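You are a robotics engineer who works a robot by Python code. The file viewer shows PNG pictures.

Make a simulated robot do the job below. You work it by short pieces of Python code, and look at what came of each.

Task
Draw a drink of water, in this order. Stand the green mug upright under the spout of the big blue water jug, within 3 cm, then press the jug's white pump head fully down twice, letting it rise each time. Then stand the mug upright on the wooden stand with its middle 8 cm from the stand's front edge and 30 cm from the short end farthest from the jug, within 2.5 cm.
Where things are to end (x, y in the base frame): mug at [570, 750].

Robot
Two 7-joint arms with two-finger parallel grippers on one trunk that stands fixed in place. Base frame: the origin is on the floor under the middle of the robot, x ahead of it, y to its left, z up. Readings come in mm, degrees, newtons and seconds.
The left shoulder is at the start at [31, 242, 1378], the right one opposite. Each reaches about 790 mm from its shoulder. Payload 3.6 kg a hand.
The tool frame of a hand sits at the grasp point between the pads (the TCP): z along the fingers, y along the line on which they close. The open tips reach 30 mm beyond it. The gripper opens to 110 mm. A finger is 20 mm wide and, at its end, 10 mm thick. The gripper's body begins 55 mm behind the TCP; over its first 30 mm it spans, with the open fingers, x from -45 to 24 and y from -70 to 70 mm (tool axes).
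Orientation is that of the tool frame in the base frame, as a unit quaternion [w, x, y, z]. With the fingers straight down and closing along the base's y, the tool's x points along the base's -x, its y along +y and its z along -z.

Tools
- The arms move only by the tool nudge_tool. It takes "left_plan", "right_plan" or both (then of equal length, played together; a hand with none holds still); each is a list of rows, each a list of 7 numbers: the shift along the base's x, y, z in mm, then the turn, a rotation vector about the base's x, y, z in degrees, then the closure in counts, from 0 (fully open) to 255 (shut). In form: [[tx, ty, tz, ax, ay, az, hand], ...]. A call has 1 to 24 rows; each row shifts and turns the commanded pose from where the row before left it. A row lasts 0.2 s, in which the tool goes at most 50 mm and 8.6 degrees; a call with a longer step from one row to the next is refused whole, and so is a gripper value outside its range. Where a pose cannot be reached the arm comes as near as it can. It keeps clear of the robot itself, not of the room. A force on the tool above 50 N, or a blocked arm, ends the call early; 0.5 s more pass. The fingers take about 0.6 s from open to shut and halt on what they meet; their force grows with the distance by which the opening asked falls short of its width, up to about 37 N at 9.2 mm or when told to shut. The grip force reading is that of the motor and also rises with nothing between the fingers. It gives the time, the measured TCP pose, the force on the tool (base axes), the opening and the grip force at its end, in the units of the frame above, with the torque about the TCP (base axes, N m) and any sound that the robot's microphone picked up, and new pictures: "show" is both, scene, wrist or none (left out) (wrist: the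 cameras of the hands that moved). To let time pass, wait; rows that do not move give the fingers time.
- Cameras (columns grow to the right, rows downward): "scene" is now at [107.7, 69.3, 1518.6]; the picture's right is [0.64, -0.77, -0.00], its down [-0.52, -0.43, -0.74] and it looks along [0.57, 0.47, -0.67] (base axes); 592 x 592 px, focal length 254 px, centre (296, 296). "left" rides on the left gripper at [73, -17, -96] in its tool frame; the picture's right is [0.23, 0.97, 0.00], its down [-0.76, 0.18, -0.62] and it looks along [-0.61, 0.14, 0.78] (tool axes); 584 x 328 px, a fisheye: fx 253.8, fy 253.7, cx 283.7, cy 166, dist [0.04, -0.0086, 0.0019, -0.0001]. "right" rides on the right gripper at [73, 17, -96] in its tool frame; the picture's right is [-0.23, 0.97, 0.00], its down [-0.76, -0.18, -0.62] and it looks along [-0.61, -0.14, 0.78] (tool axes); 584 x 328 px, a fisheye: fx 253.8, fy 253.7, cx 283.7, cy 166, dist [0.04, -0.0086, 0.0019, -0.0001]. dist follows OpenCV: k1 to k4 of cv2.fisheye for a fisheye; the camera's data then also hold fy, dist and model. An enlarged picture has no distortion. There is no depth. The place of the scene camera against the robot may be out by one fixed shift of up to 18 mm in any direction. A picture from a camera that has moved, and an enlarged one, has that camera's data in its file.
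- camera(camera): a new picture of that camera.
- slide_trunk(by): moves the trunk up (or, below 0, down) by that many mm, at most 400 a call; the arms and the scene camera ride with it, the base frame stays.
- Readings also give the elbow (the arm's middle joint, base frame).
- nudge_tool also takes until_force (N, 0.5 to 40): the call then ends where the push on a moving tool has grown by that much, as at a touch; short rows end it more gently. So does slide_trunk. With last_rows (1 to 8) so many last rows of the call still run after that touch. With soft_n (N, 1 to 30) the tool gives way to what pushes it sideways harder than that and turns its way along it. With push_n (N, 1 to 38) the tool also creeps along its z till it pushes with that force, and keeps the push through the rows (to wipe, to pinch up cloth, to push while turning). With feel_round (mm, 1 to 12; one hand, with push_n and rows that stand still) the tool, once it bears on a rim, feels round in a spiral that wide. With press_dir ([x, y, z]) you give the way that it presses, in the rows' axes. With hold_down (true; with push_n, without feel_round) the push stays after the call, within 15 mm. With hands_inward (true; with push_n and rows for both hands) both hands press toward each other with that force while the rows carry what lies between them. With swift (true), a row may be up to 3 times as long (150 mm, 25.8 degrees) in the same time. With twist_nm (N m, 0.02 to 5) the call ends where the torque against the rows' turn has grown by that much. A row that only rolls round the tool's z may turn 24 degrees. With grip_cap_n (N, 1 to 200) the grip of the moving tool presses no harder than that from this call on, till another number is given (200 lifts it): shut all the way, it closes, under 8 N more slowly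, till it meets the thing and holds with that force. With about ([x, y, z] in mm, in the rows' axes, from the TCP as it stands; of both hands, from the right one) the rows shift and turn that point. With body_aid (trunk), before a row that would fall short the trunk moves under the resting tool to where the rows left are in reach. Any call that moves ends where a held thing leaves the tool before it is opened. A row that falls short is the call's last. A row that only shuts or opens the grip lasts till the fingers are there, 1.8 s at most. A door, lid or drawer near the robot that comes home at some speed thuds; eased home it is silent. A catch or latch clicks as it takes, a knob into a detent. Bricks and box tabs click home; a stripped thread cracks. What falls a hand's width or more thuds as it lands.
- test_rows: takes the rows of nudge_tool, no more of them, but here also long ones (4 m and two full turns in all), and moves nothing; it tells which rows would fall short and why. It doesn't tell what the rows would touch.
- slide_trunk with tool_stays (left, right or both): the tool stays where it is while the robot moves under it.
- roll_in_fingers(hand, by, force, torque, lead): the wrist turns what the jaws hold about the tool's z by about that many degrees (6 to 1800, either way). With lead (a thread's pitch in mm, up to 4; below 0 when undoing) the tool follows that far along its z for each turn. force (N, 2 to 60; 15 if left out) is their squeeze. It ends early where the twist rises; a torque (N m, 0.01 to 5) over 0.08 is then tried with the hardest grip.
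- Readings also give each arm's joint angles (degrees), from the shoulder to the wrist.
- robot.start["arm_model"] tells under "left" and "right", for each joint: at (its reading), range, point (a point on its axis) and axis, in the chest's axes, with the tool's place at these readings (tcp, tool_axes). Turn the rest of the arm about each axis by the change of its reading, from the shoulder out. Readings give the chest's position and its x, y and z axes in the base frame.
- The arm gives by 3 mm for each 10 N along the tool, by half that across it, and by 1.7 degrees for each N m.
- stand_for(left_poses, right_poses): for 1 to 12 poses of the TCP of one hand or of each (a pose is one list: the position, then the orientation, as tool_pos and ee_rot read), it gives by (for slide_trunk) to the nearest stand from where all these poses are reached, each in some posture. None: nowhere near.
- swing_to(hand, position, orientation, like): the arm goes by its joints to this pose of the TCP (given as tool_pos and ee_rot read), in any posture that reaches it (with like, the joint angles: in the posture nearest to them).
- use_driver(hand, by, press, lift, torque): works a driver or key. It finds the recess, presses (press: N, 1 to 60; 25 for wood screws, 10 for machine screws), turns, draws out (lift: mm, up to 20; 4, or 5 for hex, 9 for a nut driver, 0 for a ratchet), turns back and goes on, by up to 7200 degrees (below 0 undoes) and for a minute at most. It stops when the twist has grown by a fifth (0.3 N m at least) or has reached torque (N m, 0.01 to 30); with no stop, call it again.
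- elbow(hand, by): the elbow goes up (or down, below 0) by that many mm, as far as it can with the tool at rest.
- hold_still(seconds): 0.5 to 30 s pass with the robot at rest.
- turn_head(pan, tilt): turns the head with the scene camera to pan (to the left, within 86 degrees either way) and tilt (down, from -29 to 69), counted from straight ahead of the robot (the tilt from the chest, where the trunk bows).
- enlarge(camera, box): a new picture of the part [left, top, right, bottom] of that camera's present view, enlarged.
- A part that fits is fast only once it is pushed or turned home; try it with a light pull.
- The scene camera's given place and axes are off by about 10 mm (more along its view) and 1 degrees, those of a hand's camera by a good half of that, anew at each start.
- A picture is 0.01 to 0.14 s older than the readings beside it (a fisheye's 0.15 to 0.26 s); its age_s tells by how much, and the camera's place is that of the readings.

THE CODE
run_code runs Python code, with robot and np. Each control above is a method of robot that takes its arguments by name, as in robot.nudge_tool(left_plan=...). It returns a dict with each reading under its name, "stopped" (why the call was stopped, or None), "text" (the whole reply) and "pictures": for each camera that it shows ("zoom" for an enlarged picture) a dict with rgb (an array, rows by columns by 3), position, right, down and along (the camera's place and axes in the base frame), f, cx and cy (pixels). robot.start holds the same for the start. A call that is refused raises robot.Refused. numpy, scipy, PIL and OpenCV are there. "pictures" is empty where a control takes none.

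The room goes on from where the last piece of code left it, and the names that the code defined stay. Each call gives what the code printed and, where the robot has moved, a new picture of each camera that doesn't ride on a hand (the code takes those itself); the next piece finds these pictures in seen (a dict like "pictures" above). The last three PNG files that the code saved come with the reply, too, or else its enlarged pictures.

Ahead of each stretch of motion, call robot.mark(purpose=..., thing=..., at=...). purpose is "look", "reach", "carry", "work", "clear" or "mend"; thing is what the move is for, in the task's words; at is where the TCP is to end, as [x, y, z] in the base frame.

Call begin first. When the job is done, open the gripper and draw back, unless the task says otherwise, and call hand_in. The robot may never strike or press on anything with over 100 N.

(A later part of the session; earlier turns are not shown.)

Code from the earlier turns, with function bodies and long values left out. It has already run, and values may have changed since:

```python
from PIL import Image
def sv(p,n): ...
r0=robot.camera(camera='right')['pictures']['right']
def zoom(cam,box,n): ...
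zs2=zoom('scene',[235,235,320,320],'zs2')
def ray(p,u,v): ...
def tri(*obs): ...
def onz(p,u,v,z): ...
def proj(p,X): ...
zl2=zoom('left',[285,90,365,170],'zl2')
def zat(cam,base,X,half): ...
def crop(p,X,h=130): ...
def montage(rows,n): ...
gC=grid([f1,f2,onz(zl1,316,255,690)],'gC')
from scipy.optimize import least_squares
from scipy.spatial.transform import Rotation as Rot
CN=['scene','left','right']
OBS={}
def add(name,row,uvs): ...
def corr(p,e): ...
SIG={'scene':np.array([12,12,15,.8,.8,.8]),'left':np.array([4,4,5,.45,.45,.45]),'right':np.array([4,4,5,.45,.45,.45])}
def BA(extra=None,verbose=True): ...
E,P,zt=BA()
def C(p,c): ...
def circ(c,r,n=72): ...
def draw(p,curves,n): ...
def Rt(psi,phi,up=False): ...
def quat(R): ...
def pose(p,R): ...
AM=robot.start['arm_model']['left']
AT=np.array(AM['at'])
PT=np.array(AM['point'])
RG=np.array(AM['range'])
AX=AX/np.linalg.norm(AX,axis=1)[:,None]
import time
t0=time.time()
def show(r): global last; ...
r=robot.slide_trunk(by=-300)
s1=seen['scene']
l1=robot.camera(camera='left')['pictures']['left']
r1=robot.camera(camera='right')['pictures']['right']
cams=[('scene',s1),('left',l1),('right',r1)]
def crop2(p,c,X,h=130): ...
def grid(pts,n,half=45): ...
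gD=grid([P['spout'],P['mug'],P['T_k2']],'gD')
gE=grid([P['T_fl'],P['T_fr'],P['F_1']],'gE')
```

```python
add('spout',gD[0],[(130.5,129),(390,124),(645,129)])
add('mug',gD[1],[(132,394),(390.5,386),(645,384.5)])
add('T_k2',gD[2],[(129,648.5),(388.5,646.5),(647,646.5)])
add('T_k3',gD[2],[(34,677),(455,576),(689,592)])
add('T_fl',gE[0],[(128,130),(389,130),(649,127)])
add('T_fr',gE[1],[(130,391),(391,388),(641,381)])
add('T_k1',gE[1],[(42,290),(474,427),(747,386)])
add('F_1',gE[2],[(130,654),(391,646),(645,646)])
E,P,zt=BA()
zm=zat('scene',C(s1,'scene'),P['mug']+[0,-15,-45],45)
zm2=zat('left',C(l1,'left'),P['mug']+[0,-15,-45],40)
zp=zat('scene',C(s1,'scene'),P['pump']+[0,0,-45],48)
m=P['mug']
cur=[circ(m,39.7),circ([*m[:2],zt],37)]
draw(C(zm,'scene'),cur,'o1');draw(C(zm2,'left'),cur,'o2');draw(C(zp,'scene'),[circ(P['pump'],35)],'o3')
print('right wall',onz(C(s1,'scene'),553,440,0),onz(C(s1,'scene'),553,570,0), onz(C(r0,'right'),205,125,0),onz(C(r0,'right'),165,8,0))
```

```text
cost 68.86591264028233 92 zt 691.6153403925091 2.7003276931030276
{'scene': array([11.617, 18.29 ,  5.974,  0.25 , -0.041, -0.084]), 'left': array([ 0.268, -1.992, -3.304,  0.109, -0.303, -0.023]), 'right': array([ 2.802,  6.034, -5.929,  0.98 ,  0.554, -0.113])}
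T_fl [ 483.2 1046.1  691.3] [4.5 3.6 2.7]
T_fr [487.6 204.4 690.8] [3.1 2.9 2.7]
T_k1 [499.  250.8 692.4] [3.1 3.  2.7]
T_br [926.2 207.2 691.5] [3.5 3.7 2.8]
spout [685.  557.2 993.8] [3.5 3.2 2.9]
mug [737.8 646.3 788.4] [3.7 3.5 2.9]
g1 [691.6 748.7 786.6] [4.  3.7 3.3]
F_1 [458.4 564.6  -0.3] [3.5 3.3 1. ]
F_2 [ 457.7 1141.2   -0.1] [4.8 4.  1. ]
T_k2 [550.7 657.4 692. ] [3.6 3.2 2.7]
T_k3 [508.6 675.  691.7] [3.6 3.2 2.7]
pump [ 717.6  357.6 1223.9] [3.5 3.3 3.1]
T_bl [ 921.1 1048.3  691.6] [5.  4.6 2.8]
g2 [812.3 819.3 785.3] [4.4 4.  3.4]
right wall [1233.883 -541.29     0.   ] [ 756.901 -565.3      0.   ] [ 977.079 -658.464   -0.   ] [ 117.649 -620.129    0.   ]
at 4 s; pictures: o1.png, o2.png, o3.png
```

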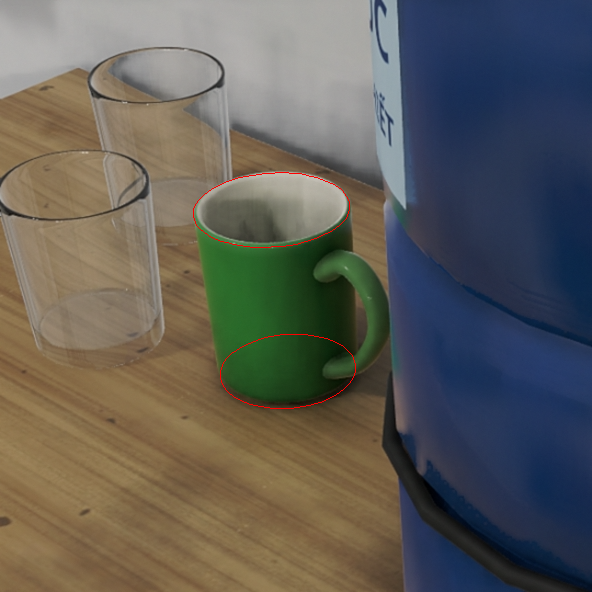

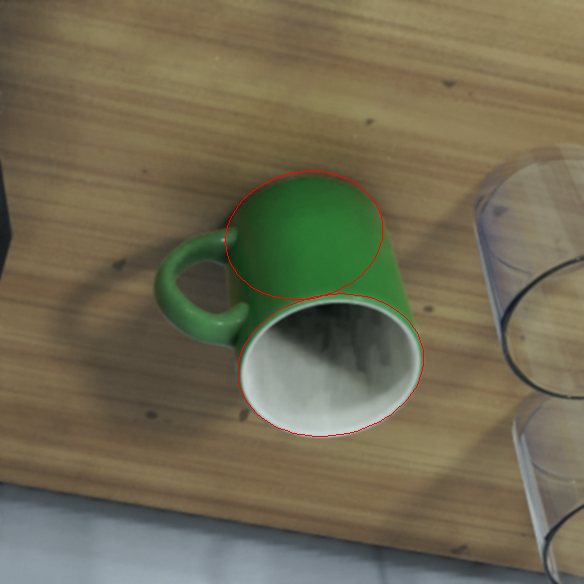

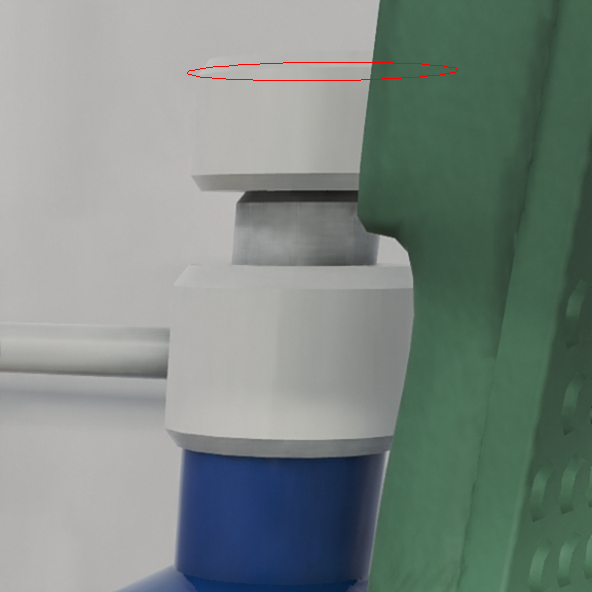

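```python
def onplane(p,u,v,X,n):
    o,d=ray(p,u,v);n=np.array(n,float);return o+d*((np.array(X)-o)@n)/(d@n)
a=C(zm,'scene');b=C(zm2,'left')
for nm,u1,u2 in [('htop',(324,269),(236,323)),('hmid',(378,318),(166,293))]:
    X,r=tri((a,*u1),(b,*u2));d=X-P['mug'];print(nm,X,r,np.hypot(*d[:2]),np.degrees(np.arctan2(d[1],d[0])))
for uv in [(324,269),(335,263),(347,262),(360,271),(372,292),(378,318),(370,345),(350,364),(332,368)]:
    print((onplane(a,*uv,m,[1,0.03,0])-m).round(1))
c=C(zp,'scene')
for uv in [(198,66),(192,176),(200,188),(186,266),(174,284)]: print('pump',onplane(c,*uv,P['pump'],[.87,.5,0]).round(1))
TA=np.array(AM['tool_axes']).T
def fk(q,ch):
    R=np.eye(3);t=np.zeros(3);pts=[]
    for i in range(7):
        pts.append(R@PT[i]+t)
        Ri=Rot.from_rotvec(AX[i]*np.radians(q[i]-AT[i])).as_matrix()
        t=t+R@(PT[i]-Ri@PT[i]);R=R@Ri
    cp,cR=ch
    return cp+cR@(R@AM['tcp']+t),cR@R@TA,np.array([cp+cR@p for p in pts])
def chest(r): return np.array(r['chest position']),np.array(r['chest axes']).T
print(fk(last['left_joint angles'],chest(last)))
def chest_at(by):
    return np.array([11.1-by*0.278,0,1378+by]),Rot.from_euler('y',1.76-by*0.0447,degrees=True).as_matrix()
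def ik(p,R,ch,q0,w=0.02):
    def res(q):
        a,b,_=fk(q,ch);return np.r_[a-p,3*np.degrees(Rot.from_matrix(b@R.T).as_rotvec()),w*(q-q0)]
    s_=least_squares(res,np.clip(q0,RG[:,0]+.5,RG[:,1]-.5),bounds=(RG[:,0],RG[:,1]),max_nfev=60)
    return s_.x,np.linalg.norm(s_.fun[:6])
rng=np.random.default_rng(0)
ch=chest_at(-430)
for up in(False,True):
  for i in range(10):
    q0=np.array(last['left_joint angles']) if i==0 else rng.uniform(RG[:,0],RG[:,1])
    q,e=ik(np.array([731,640,780]),Rt(40,40,up),ch,q0)
    if e<2: print(up,i,q.round(0),round(e,1),fk(q,ch)[2][3].round(0))
```

```text
htop [734.156 605.285 771.581] [1.694 1.694] 41.16153928778313 -95.0269049935553
hmid [740.869 576.522 750.883] [1.074 1.074] 69.83554038144332 -87.45069460130848
[  1.  -34.  -22.5]
[  1.3 -42.1 -16.2]
[  1.5 -50.6 -12.8]
[  1.8 -59.1 -14.8]
[  2.  -66.4 -24.1]
[  2.1 -69.5 -37.9]
[  1.9 -62.8 -56.3]
[  1.4 -47.5 -73.9]
[  1.  -33.9 -81.7]
pump [ 701.5  385.7 1225.3]
pump [ 701.6  385.5 1204. ]
pump [ 702.8  383.4 1201.6]
pump [ 701.6  385.5 1185.4]
pump [ 700.1  388.1 1181.6]
(array([ 364.622,  428.369, 1287.435]), array([[-1.   , -0.   , -0.002],
       [-0.   ,  1.   , -0.   ],
       [ 0.002,  0.   , -1.   ]]), array([[ 113.381,  173.8  , 1073.765],
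       [ 113.382,  241.8  , 1073.758],
       [ 104.351,  293.038, 1151.523],
       [ 111.521,  408.824, 1338.975],
       [ 185.837,  426.196, 1398.216],
       [ 364.881,  428.344, 1477.434],
       [ 364.841,  428.378, 1422.404]]))
False 1 [ 132.   50. -147.   53.   89.  -35.   71.] 0.1 [356. 471. 994.]
False 2 [ 131.   20.  145.   54. -121.  -15.  -25.] 0.1 [ 427.  363. 1018.]
False 3 [121.  11. 119.  54. -79. -31. -32.] 0.1 [448. 326. 979.]
False 6 [ -51.  128.   40.   54. -114.   39. -129.] 0.0 [351. 477. 985.]
False 7 [ -44.  137.   14.   54.  -91.   26. -123.] 0.0 [ 371.  450. 1015.]
False 8 [ 116.   58. -110.   54. -131.   49. -137.] 0.0 [339. 490. 949.]
False 9 [ 126.   54. -131.   53. -120.   42. -131.] 0.1 [347. 482. 974.]
True 0 [ -46.  132.   26.   54. -103.   32.   55.] 0.0 [ 360.  465. 1002.]
True 1 [104.   7.  87.  54. 107.  51. -44.] 0.0 [453. 310. 908.]
True 2 [  89.   56.  -55.   54.   57.  -64. -121.] 0.1 [337. 485. 884.]
True 4 [ -50.  128.   39.   54. -113.   38.   52.] 0.1 [352. 476. 987.]
True 6 [ 79.  24.  27.  54. 146.  75. -19.] 0.0 [400. 380. 814.]
True 8 [ 97.   9.  71.  54. -32. -59. 172.] 0.1 [446. 316. 876.]
True 9 [  76.   43.  -12.   54.   37.  -74. -135.] 0.0 [357. 448. 830.]
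at 4 s; pictures: none, as the robot has not moved
```

```python
def G2T(G,R,s=10): return np.array(G,float)-s*R[:,2]
def seq(up):
    R0=Rt(40,43,up);R1=Rt(-25,43,up);Rp=Rt(10,28,up);R2=Rt(25,43,up)
    return [(np.array([470,540,970.]),Rt(25,43,up)),(G2T([738,646,775],R0,75),R0),(G2T([738,646,775],R0),R0),(G2T([684,562,775],R1),R1),(G2T([684,562,775],R1,90),R1),
      (np.array([520,560,1000.]),Rt(0,35,up)),(np.array([560,420,1240.]),Rp),(np.array([692,353,1262.]),Rp),(np.array([560,420,1240.]),Rp),(np.array([520,560,1000.]),Rt(0,35,up)),(G2T([684,562,775],R1,90),R1),(G2T([684,562,775],R1),R1),(G2T([570,750,775],R2),R2),(G2T([570,750,775],R2,120),R2)]
def interp(a,b,t):
    return a[0]+(b[0]-a[0])*t,Rot.from_rotvec(Rot.from_matrix(b[1]@a[1].T).as_rotvec()*t).as_matrix()@a[1]
def follow(S,q,ch,n=6):
    q,e=ik(*S[0],ch,np.array(q,float));print('  ',q.round(0),round(e,1),fk(q,ch)[2][3].round(0))
    for a,b in zip(S,S[1:]):
        em=0
        for t in np.linspace(0,1,n+1)[1:]:
            q,e=ik(*interp(a,b,t),ch,q);em=max(e,em)
        print('  ',q.round(0),round(em,1),fk(q,ch)[2][3].round(0))
for up,q in [(False,[-30,125,14,80,-91,46,-123]),(False,[-30,125,14,80,91,-46,50]),(False,[89,56,-55,80,57,-64,60]),(False,[89,56,-55,80,-150,64,-150]),(True,[-30,125,26,80,-103,42,55])]:
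    print(up,q);follow(seq(up),q,ch)
def cur_pose(r=None,h='left'):
    r=r or last;q=r[h+'_ee_rot'];return np.array(r[h+'_tool_pos']),Rot.from_quat([*q[1:],q[0]]).as_matrix()
def long_rows(S,g=0,start=None):
    a=start or cur_pose();o=[]
    for b in S:
        o.append([*map(float,b[0]-a[0]),*map(float,np.degrees(Rot.from_matrix(b[1]@a[1].T).as_rotvec())),g]);a=b
    return o
for up in(False,True):
    print(robot.test_rows(left_plan=long_rows([(np.array([470,540,1100.]),Rt(25,43,up))])))
print(robot.test_rows(right_plan=[[60,-170,0,0,0,0,0]]))
```

```text
False [-30, 125, 14, 80, -91, 46, -123]
   [  46.  144.  -33.  121.  -86.   35. -148.] 0.0 [  67.  439. 1170.]
   [ -26.  137.    4.   71.  -96.   30. -119.] 0.0 [ 337.  452. 1078.]
   [ -46.  136.   18.   49.  -82.   30. -137.] 0.0 [ 373.  451. 1008.]
   [ -20.  116.    9.   87.  -90.    5. -172.] 68.0 [ 264.  520. 1029.]
   [   7.  117.  -15.   96.  -90.    6. -172.] 76.9 [ 208.  523. 1066.]
   [  59.  122.  -32.  111.  -90.   40. -172.] 68.0 [  74.  514. 1077.]
   [  26.  136.   27.   85.  -87.   72. -172.] 20.3 [ 154.  447. 1178.]
   [  -9.  147.   61.   57. -106.   79. -172.] 6.4 [ 299.  390. 1173.]
   [  23.  133.   33.   85.  -94.   76. -172.] 1.8 [ 164.  458. 1168.]
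   [  59.  122.  -32.  111.  -90.   40. -172.] 27.4 [  74.  514. 1077.]
   [   7.  117.  -15.   96.  -90.    6. -172.] 76.9 [ 208.  523. 1066.]
   [ -20.  116.    9.   87.  -90.    5. -172.] 75.0 [ 264.  520. 1029.]
   [   6.  102.   -9.   71.  -90.   27. -172.] 57.4 [192. 548. 991.]
   [  52.  115.  -49.   91.  -90.   33. -172.] 8.3 [ 107.  534. 1047.]
False [-30, 125, 14, 80, 91, -46, 50]
   [  -9.   79.   72.  121.  109. -118.   77.] 0.0 [140. 553. 908.]
   [-44. 117.  53.  71.  81. -59.  77.] 0.0 [303. 509. 995.]
   [-57. 126.  55.  49.  88. -46.  63.] 0.0 [352. 479. 968.]
   [-66. 110.  78.  57. 148. -58. -39.] 0.0 [281. 526. 942.]
   [-57. 100.  80.  65. 144. -68. -31.] 0.0 [229. 544. 953.]
   [-43.  82. 100. 103. 114. -84.  29.] 0.0 [131. 554. 938.]
   [ -21.  122.  105.   85.  114. -118.   70.] 0.0 [ 272.  490. 1087.]
   [ -28.  147.  104.   53.   98. -102.   56.] 0.0 [ 352.  388. 1129.]
   [ -21.  122.  104.   85.  114. -118.   70.] 0.0 [ 270.  491. 1088.]
   [-37.  82.  95. 103. 114. -86.  30.] 0.0 [134. 554. 934.]
   [-55. 100.  78.  65. 144. -68. -31.] 0.0 [229. 544. 955.]
   [-65. 110.  77.  57. 149. -58. -40.] 0.0 [281. 526. 944.]
   [-57.  91.  72.  67. 101. -43.  16.] 0.0 [183. 553. 939.]
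   [-51.  75.  86.  89.  95. -66.  29.] 0.0 [102. 551. 924.]
False [89, 56, -55, 80, 57, -64, 60]
   [ 93. 107. -44. 121. 106. -92.  70.] 0.0 [ 87. 546. 983.]
   [ 89.  63. -53.  71.  66. -81.  69.] 0.0 [306. 509. 898.]
   [ 91.  54. -55.  49.  60. -67.  55.] 0.0 [347. 479. 889.]
   [ 77.  65. -39.  57. 121. -75. -26.] 0.0 [284. 517. 879.]
   [ 76.  76. -37.  65. 129. -80. -22.] 0.0 [236. 541. 908.]
   [ 73. 110. -33. 103. 122. -61.  18.] 0.0 [  91.  540. 1018.]
   [ 29. 143.  16.  85. 140. -63.  41.] 0.0 [ 139.  422. 1197.]
   [-15. 147.  75.  53. 114. -88.  53.] 0.1 [ 319.  388. 1161.]
   [   0.  123.   73.   85.  118. -101.   63.] 0.0 [ 224.  490. 1117.]
   [ -5.  81.  67. 103. 113. -92.  32.] 0.0 [149. 554. 916.]
   [-33. 102.  48.  65. 152. -63. -37.] 0.0 [229. 542. 976.]
   [-50. 112.  51.  57. 164. -53. -48.] 0.0 [287. 521. 969.]
   [-25.  91.  38.  67. 102. -42.  16.] 0.0 [184. 553. 943.]
   [-19.  73.  64.  89.  91. -78.  30.] 0.0 [116. 548. 883.]
False [89, 56, -55, 80, -150, 64, -150]
   [  96.  106.  -46.  121. -130.   93. -166.] 0.0 [ 90. 547. 978.]
   [  91.   64.  -56.   71. -160.   80. -156.] 0.0 [305. 510. 902.]
   [  91.   54.  -54.   49. -156.   67. -161.] 0.0 [347. 478. 888.]
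   [ 147.   74. -147.   86. -105.   17. -172.] 70.8 [247. 536. 982.]
   [ 162.   86. -147.   94. -118.   34. -172.] 89.8 [193. 551. 957.]
   [  59.  122.  -32.  111.  -90.   40. -172.] 68.0 [  74.  514. 1077.]
   [  26.  136.   27.   85.  -87.   72. -172.] 20.3 [ 154.  447. 1178.]
   [  -9.  147.   61.   57. -106.   79. -172.] 6.4 [ 299.  390. 1173.]
   [  23.  133.   33.   85.  -94.   76. -172.] 1.8 [ 164.  458. 1168.]
   [  59.  122.  -32.  111.  -90.   40. -172.] 27.4 [  74.  514. 1077.]
   [   7.  117.  -15.   96.  -90.    6. -172.] 76.9 [ 208.  523. 1066.]
   [ -20.  116.    9.   87.  -90.    5. -172.] 75.0 [ 264.  520. 1029.]
   [   6.  102.   -9.   71.  -90.   27. -172.] 57.4 [192. 548. 991.]
   [  52.  115.  -49.   91.  -90.   33. -172.] 8.3 [ 107.  534. 1047.]
True [-30, 125, 26, 80, -103, 42, 55]
   [ -23.   79.   84.  121. -147.  114.    1.] 0.0 [131. 553. 918.]
   [ -53.  115.   68.   71. -137.   64.   41.] 0.0 [301. 514. 974.]
   [ -64.  124.   72.   49. -126.   51.   35.] 0.0 [347. 484. 950.]
   [-66. 110.  78.  57. -63.  58. -71.] 0.0 [281. 526. 942.]
   [-56. 100.  79.  65. -73.  68. -68.] 0.0 [229. 544. 954.]
   [ -41.   82.   99.  103. -115.   85.  -20.] 0.0 [131. 554. 937.]
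   [ -19.  122.  102.   85. -143.  116.   -9.] 0.0 [ 267.  491. 1089.]
   [ -27.  147.  103.   53. -144.  102.   -7.] 0.0 [ 351.  388. 1130.]
   [ -19.  122.  102.   85. -143.  116.   -9.] 0.0 [ 267.  491. 1089.]
   [ -36.   82.   94.  103. -116.   86.  -20.] 0.0 [134. 554. 934.]
   [-55. 100.  77.  65. -73.  68. -68.] 0.0 [229. 544. 955.]
   [-65. 110.  77.  57. -62.  58. -71.] 0.0 [281. 526. 944.]
   [ -59.   91.   74.   67. -102.   43.   -7.] 0.0 [183. 553. 939.]
   [ -55.   75.   88.   89. -120.   65.   -7.] 0.0 [101. 551. 928.]
{'stopped': None, 'text': 'every row is in reach', 'every row is in reach': '', 'pictures': {}}
{'stopped': None, 'text': 'every row is in reach', 'every row is in reach': '', 'pictures': {}}
{'stopped': None, 'text': 'every row is in reach', 'every row is in reach': '', 'pictures': {}}
at 4 s; pictures: scene
```

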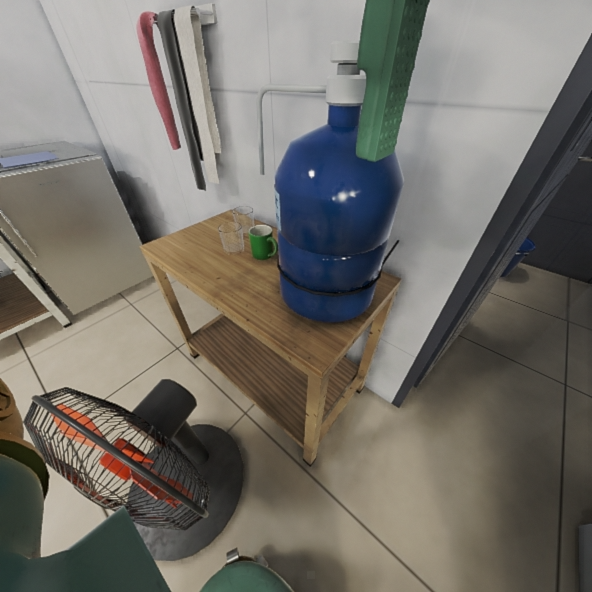

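```python
from scipy.interpolate import PchipInterpolator
def path(S,start,vmax=40,wmax=7.5,nmin=2,ramp=0.2):
    K=[start]+list(S)
    d=[max(np.linalg.norm(b[0]-a[0])/vmax,np.degrees(Rot.from_matrix(b[1]@a[1].T).magnitude())/wmax,1e-3) for a,b in zip(K,K[1:])]
    u=np.r_[0,np.cumsum(d)];n=max(nmin,int(np.ceil(u[-1]/(1-ramp))))
    t=(np.arange(n)+.5)/n;v=np.minimum(1,np.minimum(t,1-t)/ramp);s_=np.cumsum(v)/v.sum()*u[-1]
    f=PchipInterpolator(u,np.array([k[0] for k in K]));out=[]
    for x in s_:
        i=min(np.searchsorted(u,x,side='right')-1,len(d)-1)
        out.append((f(x),interp(K[i],K[i+1],(x-u[i])/d[i])[1]))
    return out
def rows(Q,start,g0,g1=None):
    R_=long_rows(Q,g0,start)
    if g1 is not None:
        for r_ in R_: r_[6]=g1
    return R_
st=cur_pose();Q=path([(np.array([540,570,1030.]),Rt(30,40,True))],st,wmax=8.2,ramp=0.15)
print(len(Q))
q=np.array(last['left_joint angles'])
for p_,R_ in Q:
    q,e=ik(p_,R_,chest(last),q);pts=fk(q,chest(last))[2]
print(q.round(0),e)
sr=cur_pose(h='right');Qr=path([(sr[0]+[50,-180,0],sr[1])],sr,nmin=len(Q))
LP=rows(Q,st,0);RP=rows(Qr,sr,0)
t=robot.test_rows(left_plan=LP,right_plan=RP);print(t['text'])
if 'every row is in reach' in t['text']:
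    robot.mark(purpose='reach',thing='green mug',at=[540,570,900])
    show(robot.nudge_tool(left_plan=LP,right_plan=RP))
    if not last['stopped']:
        show(robot.slide_trunk(by=-130))
```

```text
22
[  23.  108.   -9.  108. -131.   61.   44.] 0.0004921397324507431
every row is in reach
clock: 9.3
left_tool_pos: [539.4, 570.1, 1028.7]
left_ee_rot: [-0.108, 0.875, 0.236, 0.409]
left_contact_force: [0.9, 0.5, 0.0]
left_torque: [0.0, -0.02, 0.03]
left_grip_width: 110.0
left_grasp_force: 0.0
left_joint angles: [25.0, 106.6, -8.8, 107.7, -132.6, 63.4, 42.7]
left_elbow: [128.7, 539.2, 1158.7]
right_tool_pos: [393.5, -123.1, 1197.4]
right_ee_rot: [-0.001, 0.003, 1.0, 0.002]
right_contact_force: [-0.3, 0.2, 0.0]
right_torque: [0.02, 0.02, -0.02]
right_grip_width: 110.1
right_grasp_force: 0.0
right_joint angles: [155.5, 31.1, -92.5, 98.1, -92.4, 133.8, -156.3]
right_elbow: [294.4, -378.3, 1291.5]
left joints allow a turn about the tool's z of: [260.0, -140.0]
right joints allow a turn about the tool's z of: [340.0, -10.0]
trunk travel left (down, up): [-192.0, 571.0]
chest position: [94.6, 0.4, 1078.3]
chest axes: [[0.965, 0.0, -0.2621], [0.0, 1.0, -0.0001], [0.2621, 0.0001, 0.965]]
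head pan, tilt: [39.8, 42.2]
clock: 11.5
left_tool_pos: [539.3, 569.5, 901.8]
left_ee_rot: [-0.107, 0.876, 0.237, 0.406]
left_contact_force: [-0.2, 0.3, 0.0]
left_torque: [-0.02, 0.0, 0.04]
left_grip_width: 110.0
left_grasp_force: 0.0
left_joint angles: [58.0, 116.1, -33.7, 117.6, -127.2, 56.9, 46.0]
left_elbow: [126.7, 530.0, 1055.3]
right_tool_pos: [393.3, -123.1, 1068.7]
right_ee_rot: [0.0, 0.002, 1.0, 0.002]
right_contact_force: [-0.9, 0.3, 0.8]
right_torque: [0.02, 0.01, 0.01]
right_grip_width: 110.1
right_grasp_force: 0.0
right_joint angles: [162.4, 33.3, -79.5, 106.9, -92.1, 138.6, -146.3]
right_elbow: [357.1, -387.9, 1145.7]
trunk travel left (down, up): [-62.0, 701.0]
chest position: [154.6, -0.1, 948.8]
chest axes: [[0.9028, 0.0, -0.43], [0.0, 1.0, -0.0002], [0.43, 0.0002, 0.9028]]
head pan, tilt: [39.8, 42.2]
at 11 s; pictures: scene
```

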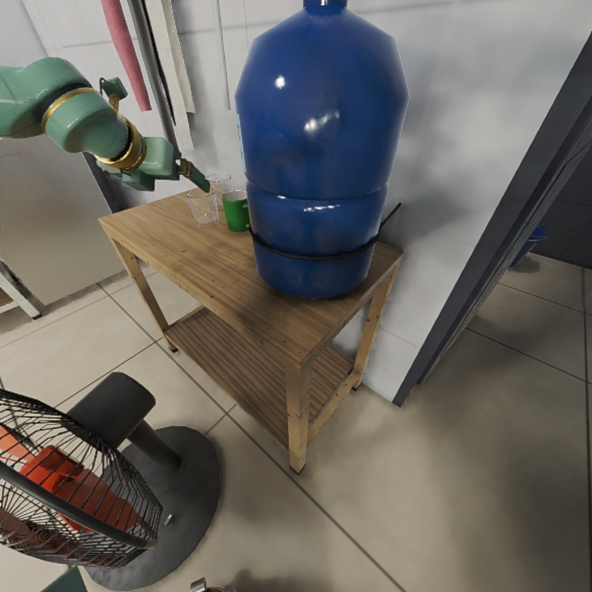

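```python
s2=seen['scene'];print(s2['position'])
l2=robot.camera(camera='left')['pictures']['left'];pose2=cur_pose()
zg=robot.enlarge(camera='scene',box=[20,20,260,260])['pictures']['zoom']
def tool(pts,po=None):
    p_,R_=po or cur_pose();return p_+np.array(pts,float)@R_.T
def box(x0,x1,y0,y1,z0,z1):
    return [[x0,y0,z0],[x1,y0,z0],[x1,y1,z0],[x0,y1,z0],[x0,y0,z0],[x0,y0,z1],[x1,y0,z1],[x1,y0,z0],[x1,y0,z1],[x1,y1,z1],[x1,y1,z0],[x1,y1,z1],[x0,y1,z1],[x0,y1,z0],[x0,y1,z1],[x0,y0,z1]]
pts=fk(last['left_joint angles'],chest(last))[2]
fing=[tool(box(-10,10,55,65,-55,30)),tool(box(-10,10,-65,-55,-55,30))]
draw(C(zg,'scene'),fing+[tool(box(-45,24,-70,70,-85,-55)),tool([[0,0,0],[0,0,-96],[73,-17,-96]]),pts[3:]],'o1')
im=draw(C(l2,'left'),fing+[circ(P['mug'],39.7),circ(P['g1'],39.7)],None);im.resize((1168,656),Image.LANCZOS).save('o2.png')
zl4=zat('left',C(l2,'left'),P['mug']+[0,0,-30],70);draw(C(zl4,'left'),[circ(P['mug'],39.7),circ(P['g1'],39.7)],'o3')
```

```text
[ 292.    69.3 1075.2]
at 11 s; pictures: o1.png, o2.png, o3.png
```

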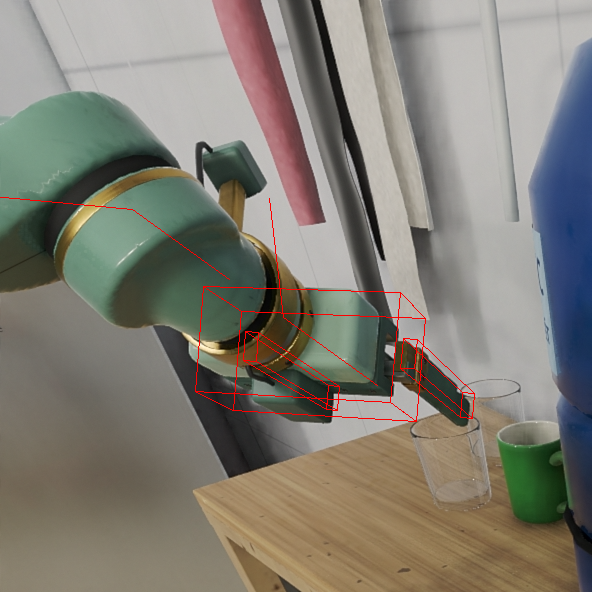

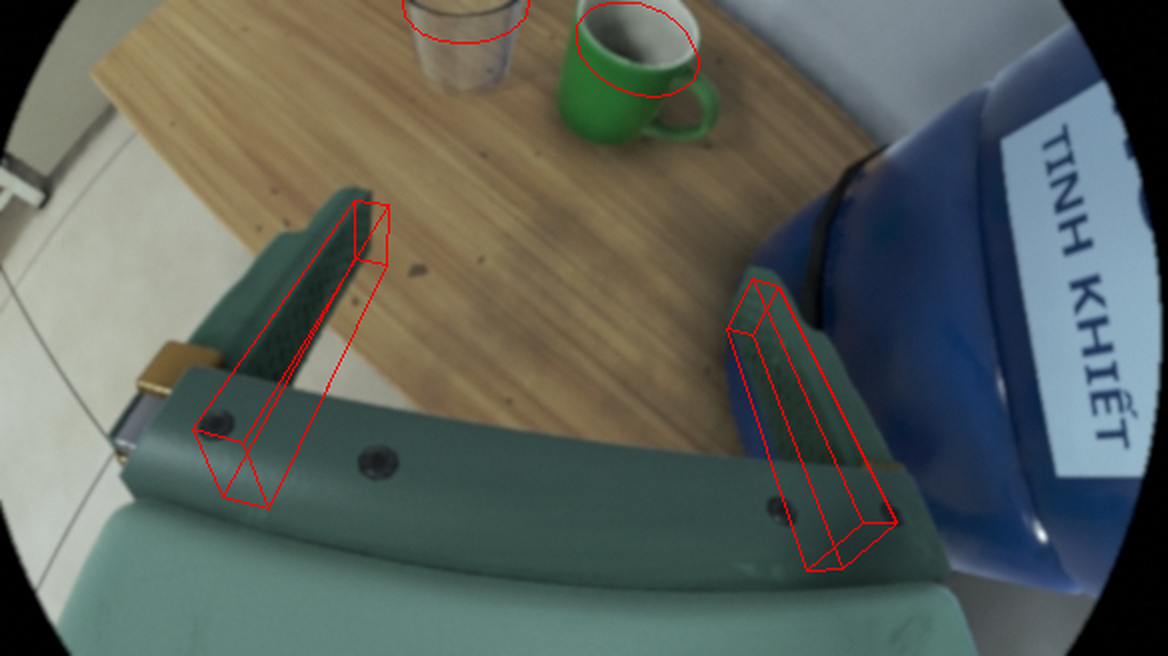

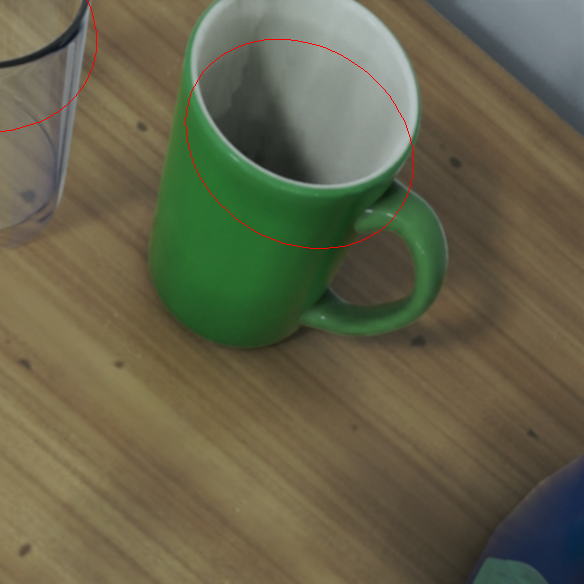

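```python
rr=robot.camera(camera='left');print(rr['text']);print({k:v for k,v in l2.items() if k!='rgb'});print(tool([73,-17,-96]))
def one(c,b,X,half=45,h=190): return crop2(zat(c,C(b,c),X,half),c,X,h)
gF=montage([[one('left',l2,tool([0,55,20])),one('left',l2,tool([0,-55,20]))],[one('scene',s2,tool([0,55,20])),one('scene',s2,tool([0,-55,20]))]],'gF')
gG=montage([[one('left',l2,P['T_k2'],60),one('left',l2,P['T_fl'])],[one('scene',s2,P['T_k2']),one('scene',s2,P['T_fr'])]],'gG')
gH=montage([[one('scene',s2,P['spout']),one('scene',s2,P['T_fl'])],[one('scene',s2,P['F_1']),one('scene',s2,P['T_br'])]],'gH')
```

```text
taken
{'position': array([ 507.2,  572.1, 1019.1]), 'right': array([ 0.614, -0.769,  0.179]), 'down': array([-0.749, -0.639, -0.175]), 'along': array([ 0.249, -0.026, -0.968]), 'f': 253.8, 'cx': 283.7, 'cy': 166.0, 'fy': 253.7, 'dist': array([ 0.04 , -0.009,  0.002, -0.   ]), 'model': 'fisheye', 'age_s': 0.21}
[ 508.063  571.696 1019.5  ]
at 11 s; pictures: gF.png, gG.png, gH.png
```

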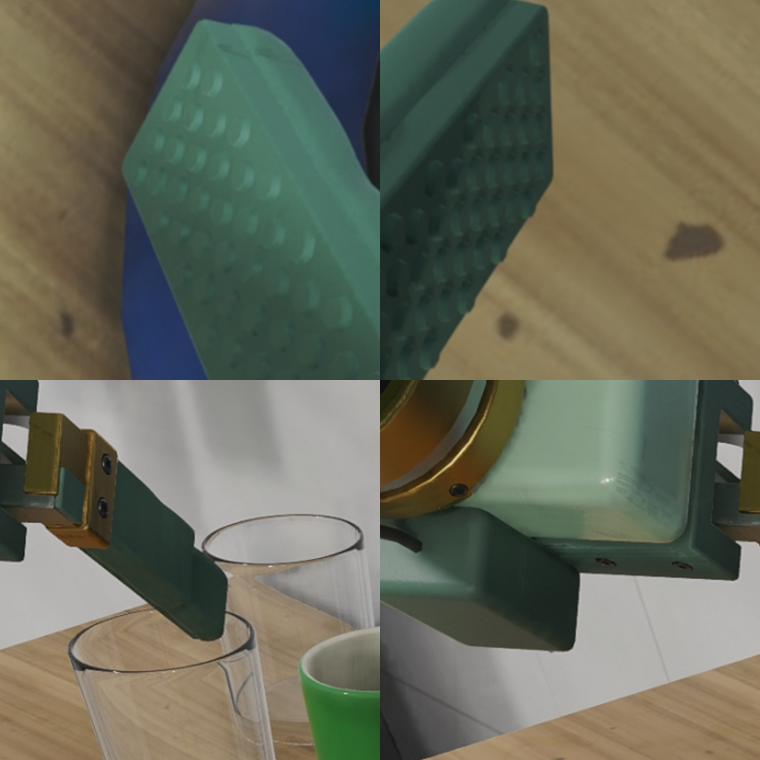

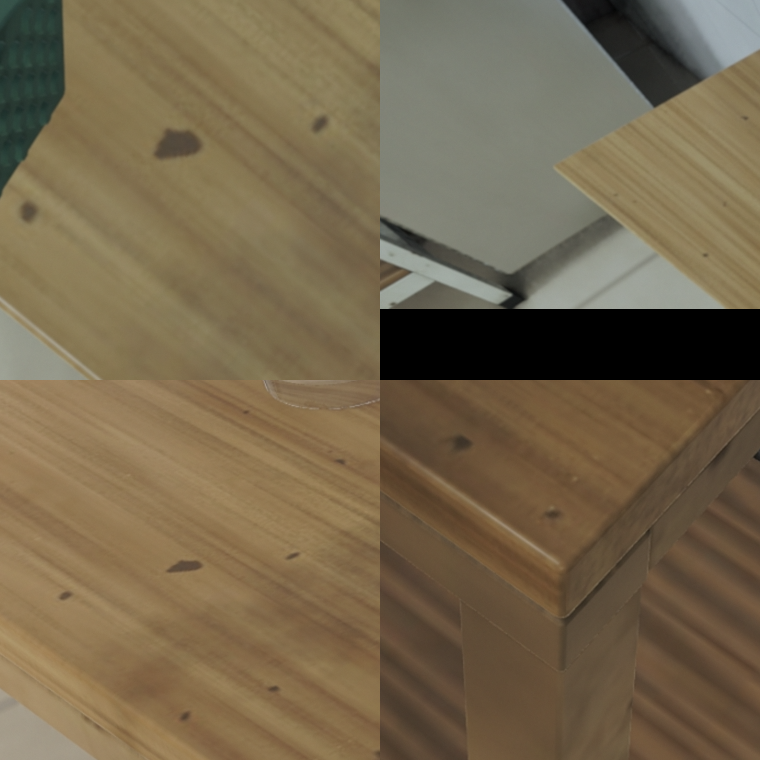

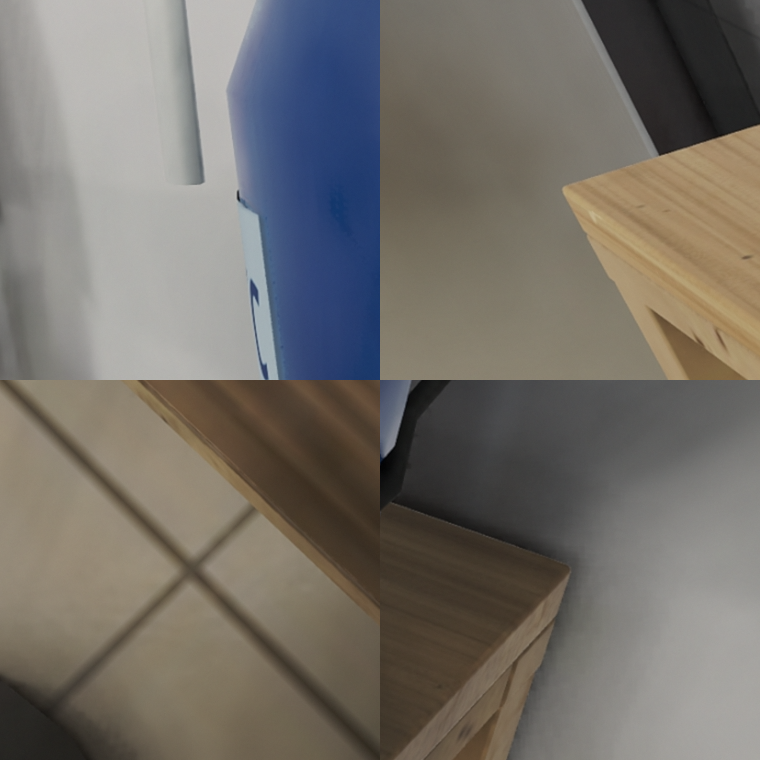

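```python
def ad(n,c,p,uv): OBS.setdefault(n,[]).append((c,p,uv))
ad('T_k2','left',gG[0][0],(178,144.5));ad('T_k3','left',gG[0][0],(28,212));ad('T_fl','left',gG[0][1],(555,168))
ad('T_k2','scene',gG[1][0],(185,566.5));ad('T_k3','scene',gG[1][0],(65.5,595.5));ad('T_fr','scene',gG[1][1],(564,568));ad('T_k1','scene',gG[1][1],(461,443))
ad('spout','scene',gH[0][0],(184,182));ad('T_fl','scene',gH[0][1],(563,187));ad('F_1','scene',gH[1][0],(191,570));ad('T_br','scene',gH[1][1],(571,567))
for c,p,uv in [('left',gG[0][0],(320,124)),('scene',gG[1][0],(293,556)),('scene',gD[2][0],(217,638)),('left',gD[2][1],(317.5,694)),('right',gD[2][2],(602,689.5)),('scene',gC[2][0],(186,624.5)),('left',gC[2][1],(332,691)),('right',gC[2][2],(577,718))]: ad('T_k4',c,p,uv)
KN=[('left',gF[0][0],(201,19),tool([10,55.6,30],pose2)),('left',gF[0][0],(122,170),tool([-10,55.6,30],pose2)),('left',gF[0][1],(548,5),tool([10,-55.6,30],pose2)),('left',gF[0][1],(553,180),tool([-10,-55.6,30],pose2)),
    ('scene',gF[1][0],(228,572),tool([10,65,30],pose2)),('scene',gF[1][0],(223,642),tool([-10,65,30],pose2))]
RIM=[]
def vkey(c,p): return (c,)+tuple(np.round(p['position'],0))
def BA2(sp=1.0,sa=0.15,fs=8):
    names=list(OBS);views=sorted({vkey(c,p) for n in names for c,p,uv in OBS[n]}|{vkey(c,p) for c,p,n,uv in RIM});nv=len(views)
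    X0=[P[n] if n in P else tri(*[(C(p,c),*uv) for c,p,uv in OBS[n]])[0] for n in names]
    def unpack(x): return dict(zip(CN,x[:18].reshape(3,6))),x[18],dict(zip(views,x[19:19+6*nv].reshape(-1,6))),dict(zip(names,x[19+6*nv:].reshape(-1,3)))
    def res(x):
        E,zt,V,P=unpack(x)
        r=[E[c]/(SIG[c]*1.2) for c in CN]+[V[v]/np.array([sp]*3+[sa]*3) for v in views]
        for n in names:
            for c,p,uv in OBS[n]: r.append((proj(corr(p,E[c]+V[vkey(c,p)]),P[n])[0]-uv)/(2.5 if n in('mug','g1','g2','spout','pump') else 1.2))
            if n.startswith('T_'): r.append([(P[n][2]-zt)/0.7])
            if n.startswith('F_'): r.append([P[n][2]/1])
        for c,p,uv,X in KN: r.append((proj(corr(p,E[c]),X)[0]-uv)/(fs if c=='left' else 7))
        return np.concatenate(r)
    sol=least_squares(res,np.r_[np.zeros(18),690,np.zeros(6*nv),np.ravel(X0)],x_scale='jac')
    x=sol.x;sd=np.sqrt(np.diag(np.linalg.inv(sol.jac.T@sol.jac)));E_,zt_,V_,P_=unpack(x);S_=unpack(sd)
    print('cost',sol.cost,len(sol.fun)-len(x),'zt',zt_,S_[1]);print(E_);print(sol.fun[-2*len(KN):])
    for v in views: print(v[0],V_[v].round(2))
    for n in names: print(n,P_[n].round(1),S_[3][n].round(1))
    return E_,P_,zt_,V_
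E,P,zt,V=BA2()
def C(p,c): return corr(p,E[c]+V.get(vkey(c,p),0))
im=draw(C(l2,'left'),fing+[circ(P['mug'],39.7),circ(P['g1'],39.7)],None);im.resize((1168,656),Image.LANCZOS).save('o2.png')
draw(C(zl4,'left'),[circ(P['mug'],39.7),circ(P['g1'],39.7),circ([*P['mug'][:2],zt],37)],'o3')
```

```text
cost 37.22281658192564 140 zt 697.7479240669795 1.3901828544655546
{'scene': array([10.418,  9.892, 14.002,  0.307,  0.05 ,  0.073]), 'left': array([ 2.655,  1.042,  1.071, -0.143, -0.265,  0.126]), 'right': array([ 8.779,  5.685, -1.251,  0.729,  0.719,  0.156])}
[ 0.092 -0.277 -0.275 -0.049  0.046 -0.087  0.1    0.412  0.322 -0.091  0.164 -0.518]
left [-0.17  0.47 -0.88 -0.07 -0.01 -0.01]
left [ 0.07 -0.41  0.32  0.04 -0.04  0.06]
left [ 0.24  0.01  0.46  0.02  0.02 -0.03]
right [ 0.9   0.56  0.23 -0.04  0.11  0.05]
right [-0.52 -0.31 -0.26  0.1  -0.06 -0.03]
scene [ 0.16 -0.47 -0.05 -0.06 -0.01  0.  ]
scene [-0.45  0.6   0.02  0.02 -0.03 -0.02]
scene [ 0.12  0.21  0.12 -0.01 -0.01 -0.02]
T_fl [ 491.2 1048.2  697.4] [2.2 1.9 1.4]
T_fr [493.  211.7 697. ] [1.6 1.2 1.5]
T_k1 [504.7 257.4 698.5] [1.5 1.1 1.5]
T_br [928.3 212.6 697.6] [2.6 1.8 1.5]
spout [689.7 560.6 997.5] [1.3 1.3 1.3]
mug [743.  649.7 793.7] [1.9 1.8 2.2]
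g1 [697.5 751.7 792.1] [2.7 3.  4.1]
F_1 [468.6 573.9   0.1] [1.9 2.1 1. ]
F_2 [ 468.9 1150.7   -0. ] [2.8 2.7 1. ]
T_k2 [557.3 661.2 698. ] [1.1 1.1 1.4]
T_k3 [515.4 678.7 697.8] [1.2 1.1 1.4]
pump [ 719.6  361.6 1227.6] [2.4 1.4 2.1]
T_bl [ 927.  1049.2  697.7] [3.  2.9 1.6]
g2 [818.1 822.1 790.3] [3.5 3.6 4.5]
T_k4 [589.8 634.7 698. ] [1.1 1.  1.4]
at 11 s; pictures: o2.png, o3.png
```

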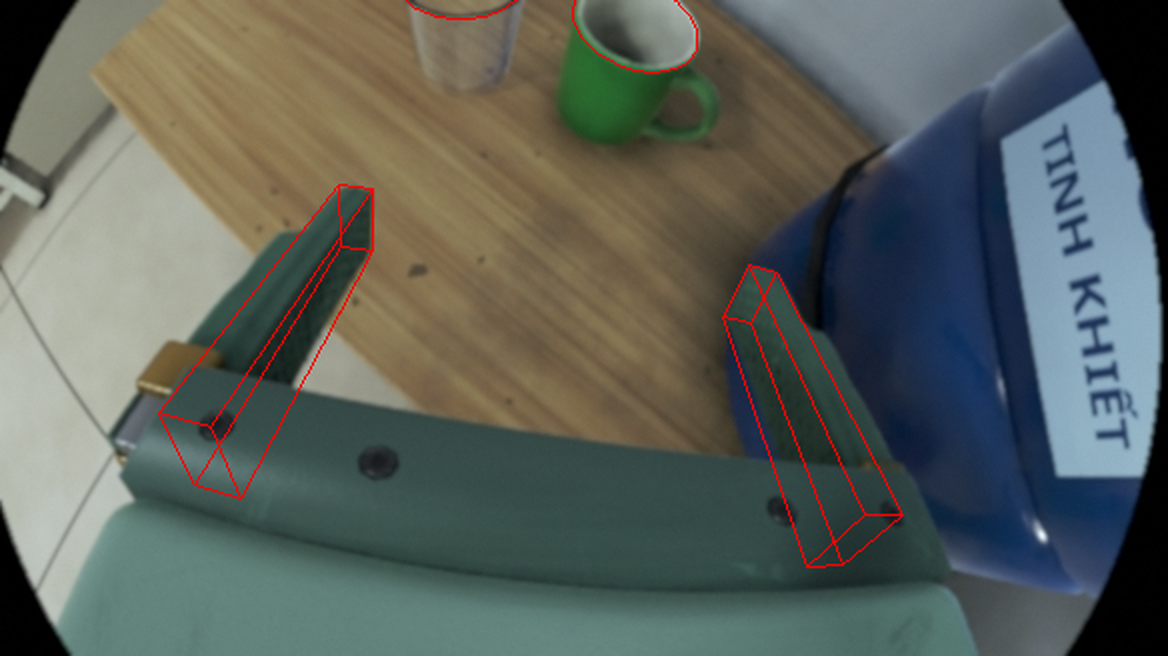

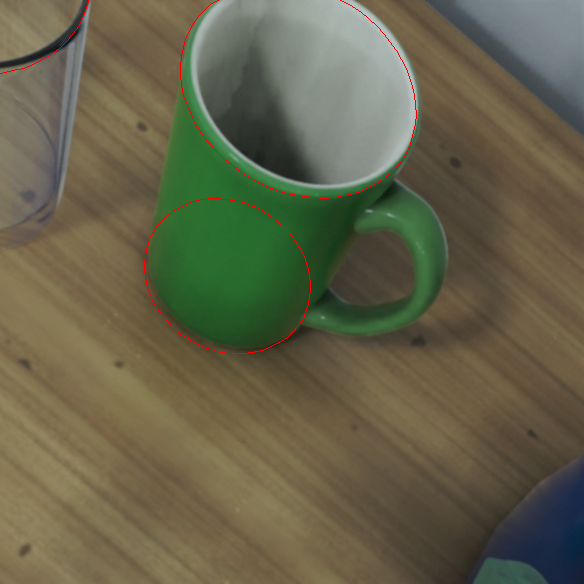

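```python
def rimpts(p,Xc,r=38):
    # boundary between white lip and green outside / background, found on radial scans
    im=p['rgb'].astype(float);out=[]
    from scipy.ndimage import map_coordinates,gaussian_filter1d
    for a in np.radians(np.arange(0,360,8)):
        rs=np.linspace(r-6,r+6,61);uv=proj(p,np.array(Xc)+np.outer(rs,[np.cos(a),np.sin(a),0]))
        if uv.min()<2 or uv[:,0].max()>im.shape[1]-3 or uv[:,1].max()>im.shape[0]-3: continue
        b=map_coordinates(im[...,2],[uv[:,1],uv[:,0]],order=1);g=gaussian_filter1d(b,1.5,order=1)
        i=np.argmin(g)
        if g[i]<-4: out.append(uv[i])
    return np.array(out)
def fitrim(ps,X0,r0=38,fixr=False,fixz=False):
    X=np.array(X0,float);r=r0
    for it in range(2):
        U=[rimpts(p,X,r) for p in ps]
        def res(x): return np.r_[[np.linalg.norm(onz(p,*uv,x[2])-x[:3])-x[3] for p,u in zip(ps,U) for uv in u],(x[3]-r0)*(100 if fixr else 0),(x[2]-X0[2])*(100 if fixz else 0)]
        so=least_squares(res,np.r_[X,r],loss='soft_l1',f_scale=.5);X=so.x[:3];r=so.x[3]
    print(X,r,[len(u) for u in U],np.median(np.abs(so.fun)));return X,r
M,rw=fitrim([C(zl4,'left'),C(zm2,'left'),C(zm,'scene'),C(zs2,'scene'),C(zl2,'left')],P['mug']+[1,0,1])
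fitrim([C(zl4,'left'),C(zm2,'left')],M)
p_,R_=pose2
for uv in [(122,170),(165,275),(207,378)]: print('finger low edge',R_.T@(onplane(corr(gF[0][0],E['left']),*uv,tool([0,55.6,0],pose2),R_[:,1])-p_))
for uv in [(240,140),(266,187),(203,142),(197,160)]: print('cam housing',R_.T@(onplane(C(zg,'scene'),*uv,tool([0,-10,0],pose2),R_[:,1])-p_))
for uv in [(331,421),(297,421),(250,402)]: print('under box',R_.T@(onplane(C(zg,'scene'),*uv,tool([-45,0,0],pose2),R_[:,0])-p_))
def axes(q,ch):
    R=np.eye(3);o=[]
    for i in range(7):
        o.append(ch[1]@R@AX[i]);R=R@Rot.from_rotvec(AX[i]*np.radians(q[i]-AT[i])).as_matrix()
    return np.array(o)
def ring(c,n,r):
    u=np.cross(n,[0.1,0.2,1]);u/=np.linalg.norm(u);v=np.cross(n,u);a=np.linspace(0,2*np.pi,37)
    return c+r*(np.outer(np.cos(a),u)+np.outer(np.sin(a),v))
q=last['left_joint angles'];A=axes(q,chest(last));W=fk(q,chest(last))[2][5];print(A[4:],W)
draw(C(zg,'scene'),[ring(W+A[5]*t,A[5],42) for t in(-60,0,60)]+[ring(tool([0,0,-110]),A[6],40)],'o1')
hp=[]
for uv in [(368,219),(395,214),(420,228),(431,262),(424,298),(395,316),(355,320),(315,315)]:
    hp.append(onplane(C(zl4,'left'),*uv,M,[1,0.03,0]));print((hp[-1]-M).round(1))
draw(C(zm2,'left'),[np.array(hp),circ(M,39.7)],'o2');draw(C(zm,'scene'),[np.array(hp),circ(M,39.7)],'o3')
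```

```text
[743.473 649.28  794.869] 38.200489785129975 [34, 45, 41, 44, 45] 0.268824570406089
[740.813 647.964 798.874] 37.88015012667541 [33, 45] 0.20366398584761214
finger low edge [-9.701 55.6   29.568]
finger low edge [-9.809 55.6   12.179]
finger low edge [-9.92  55.6   -2.183]
cam housing [  91.216  -10.    -120.177]
cam housing [ 79.804 -10.    -99.979]
cam housing [  71.922  -10.    -142.498]
cam housing [  60.336  -10.    -145.118]
under box [-45.     16.159 -61.739]
under box [-45.    -12.086 -57.812]
under box [-45.    -20.925 -87.49 ]
[[-0.969  0.2    0.147]
 [-0.285  0.535  0.795]
 [-0.661 -0.379  0.647]] [ 412.677  497.645 1024.762]
[  1.2 -39.6 -25.9]
[  1.4 -46.8 -16.9]
[  1.7 -56.6 -14.9]
[  2.  -66.5 -23.2]
[  2.2 -72.3 -38.1]
[  2.  -67.7 -54.5]
[  1.7 -55.7 -70.3]
[  1.2 -40.6 -83.1]
at 11 s; pictures: o1.png, o2.png, o3.png
```

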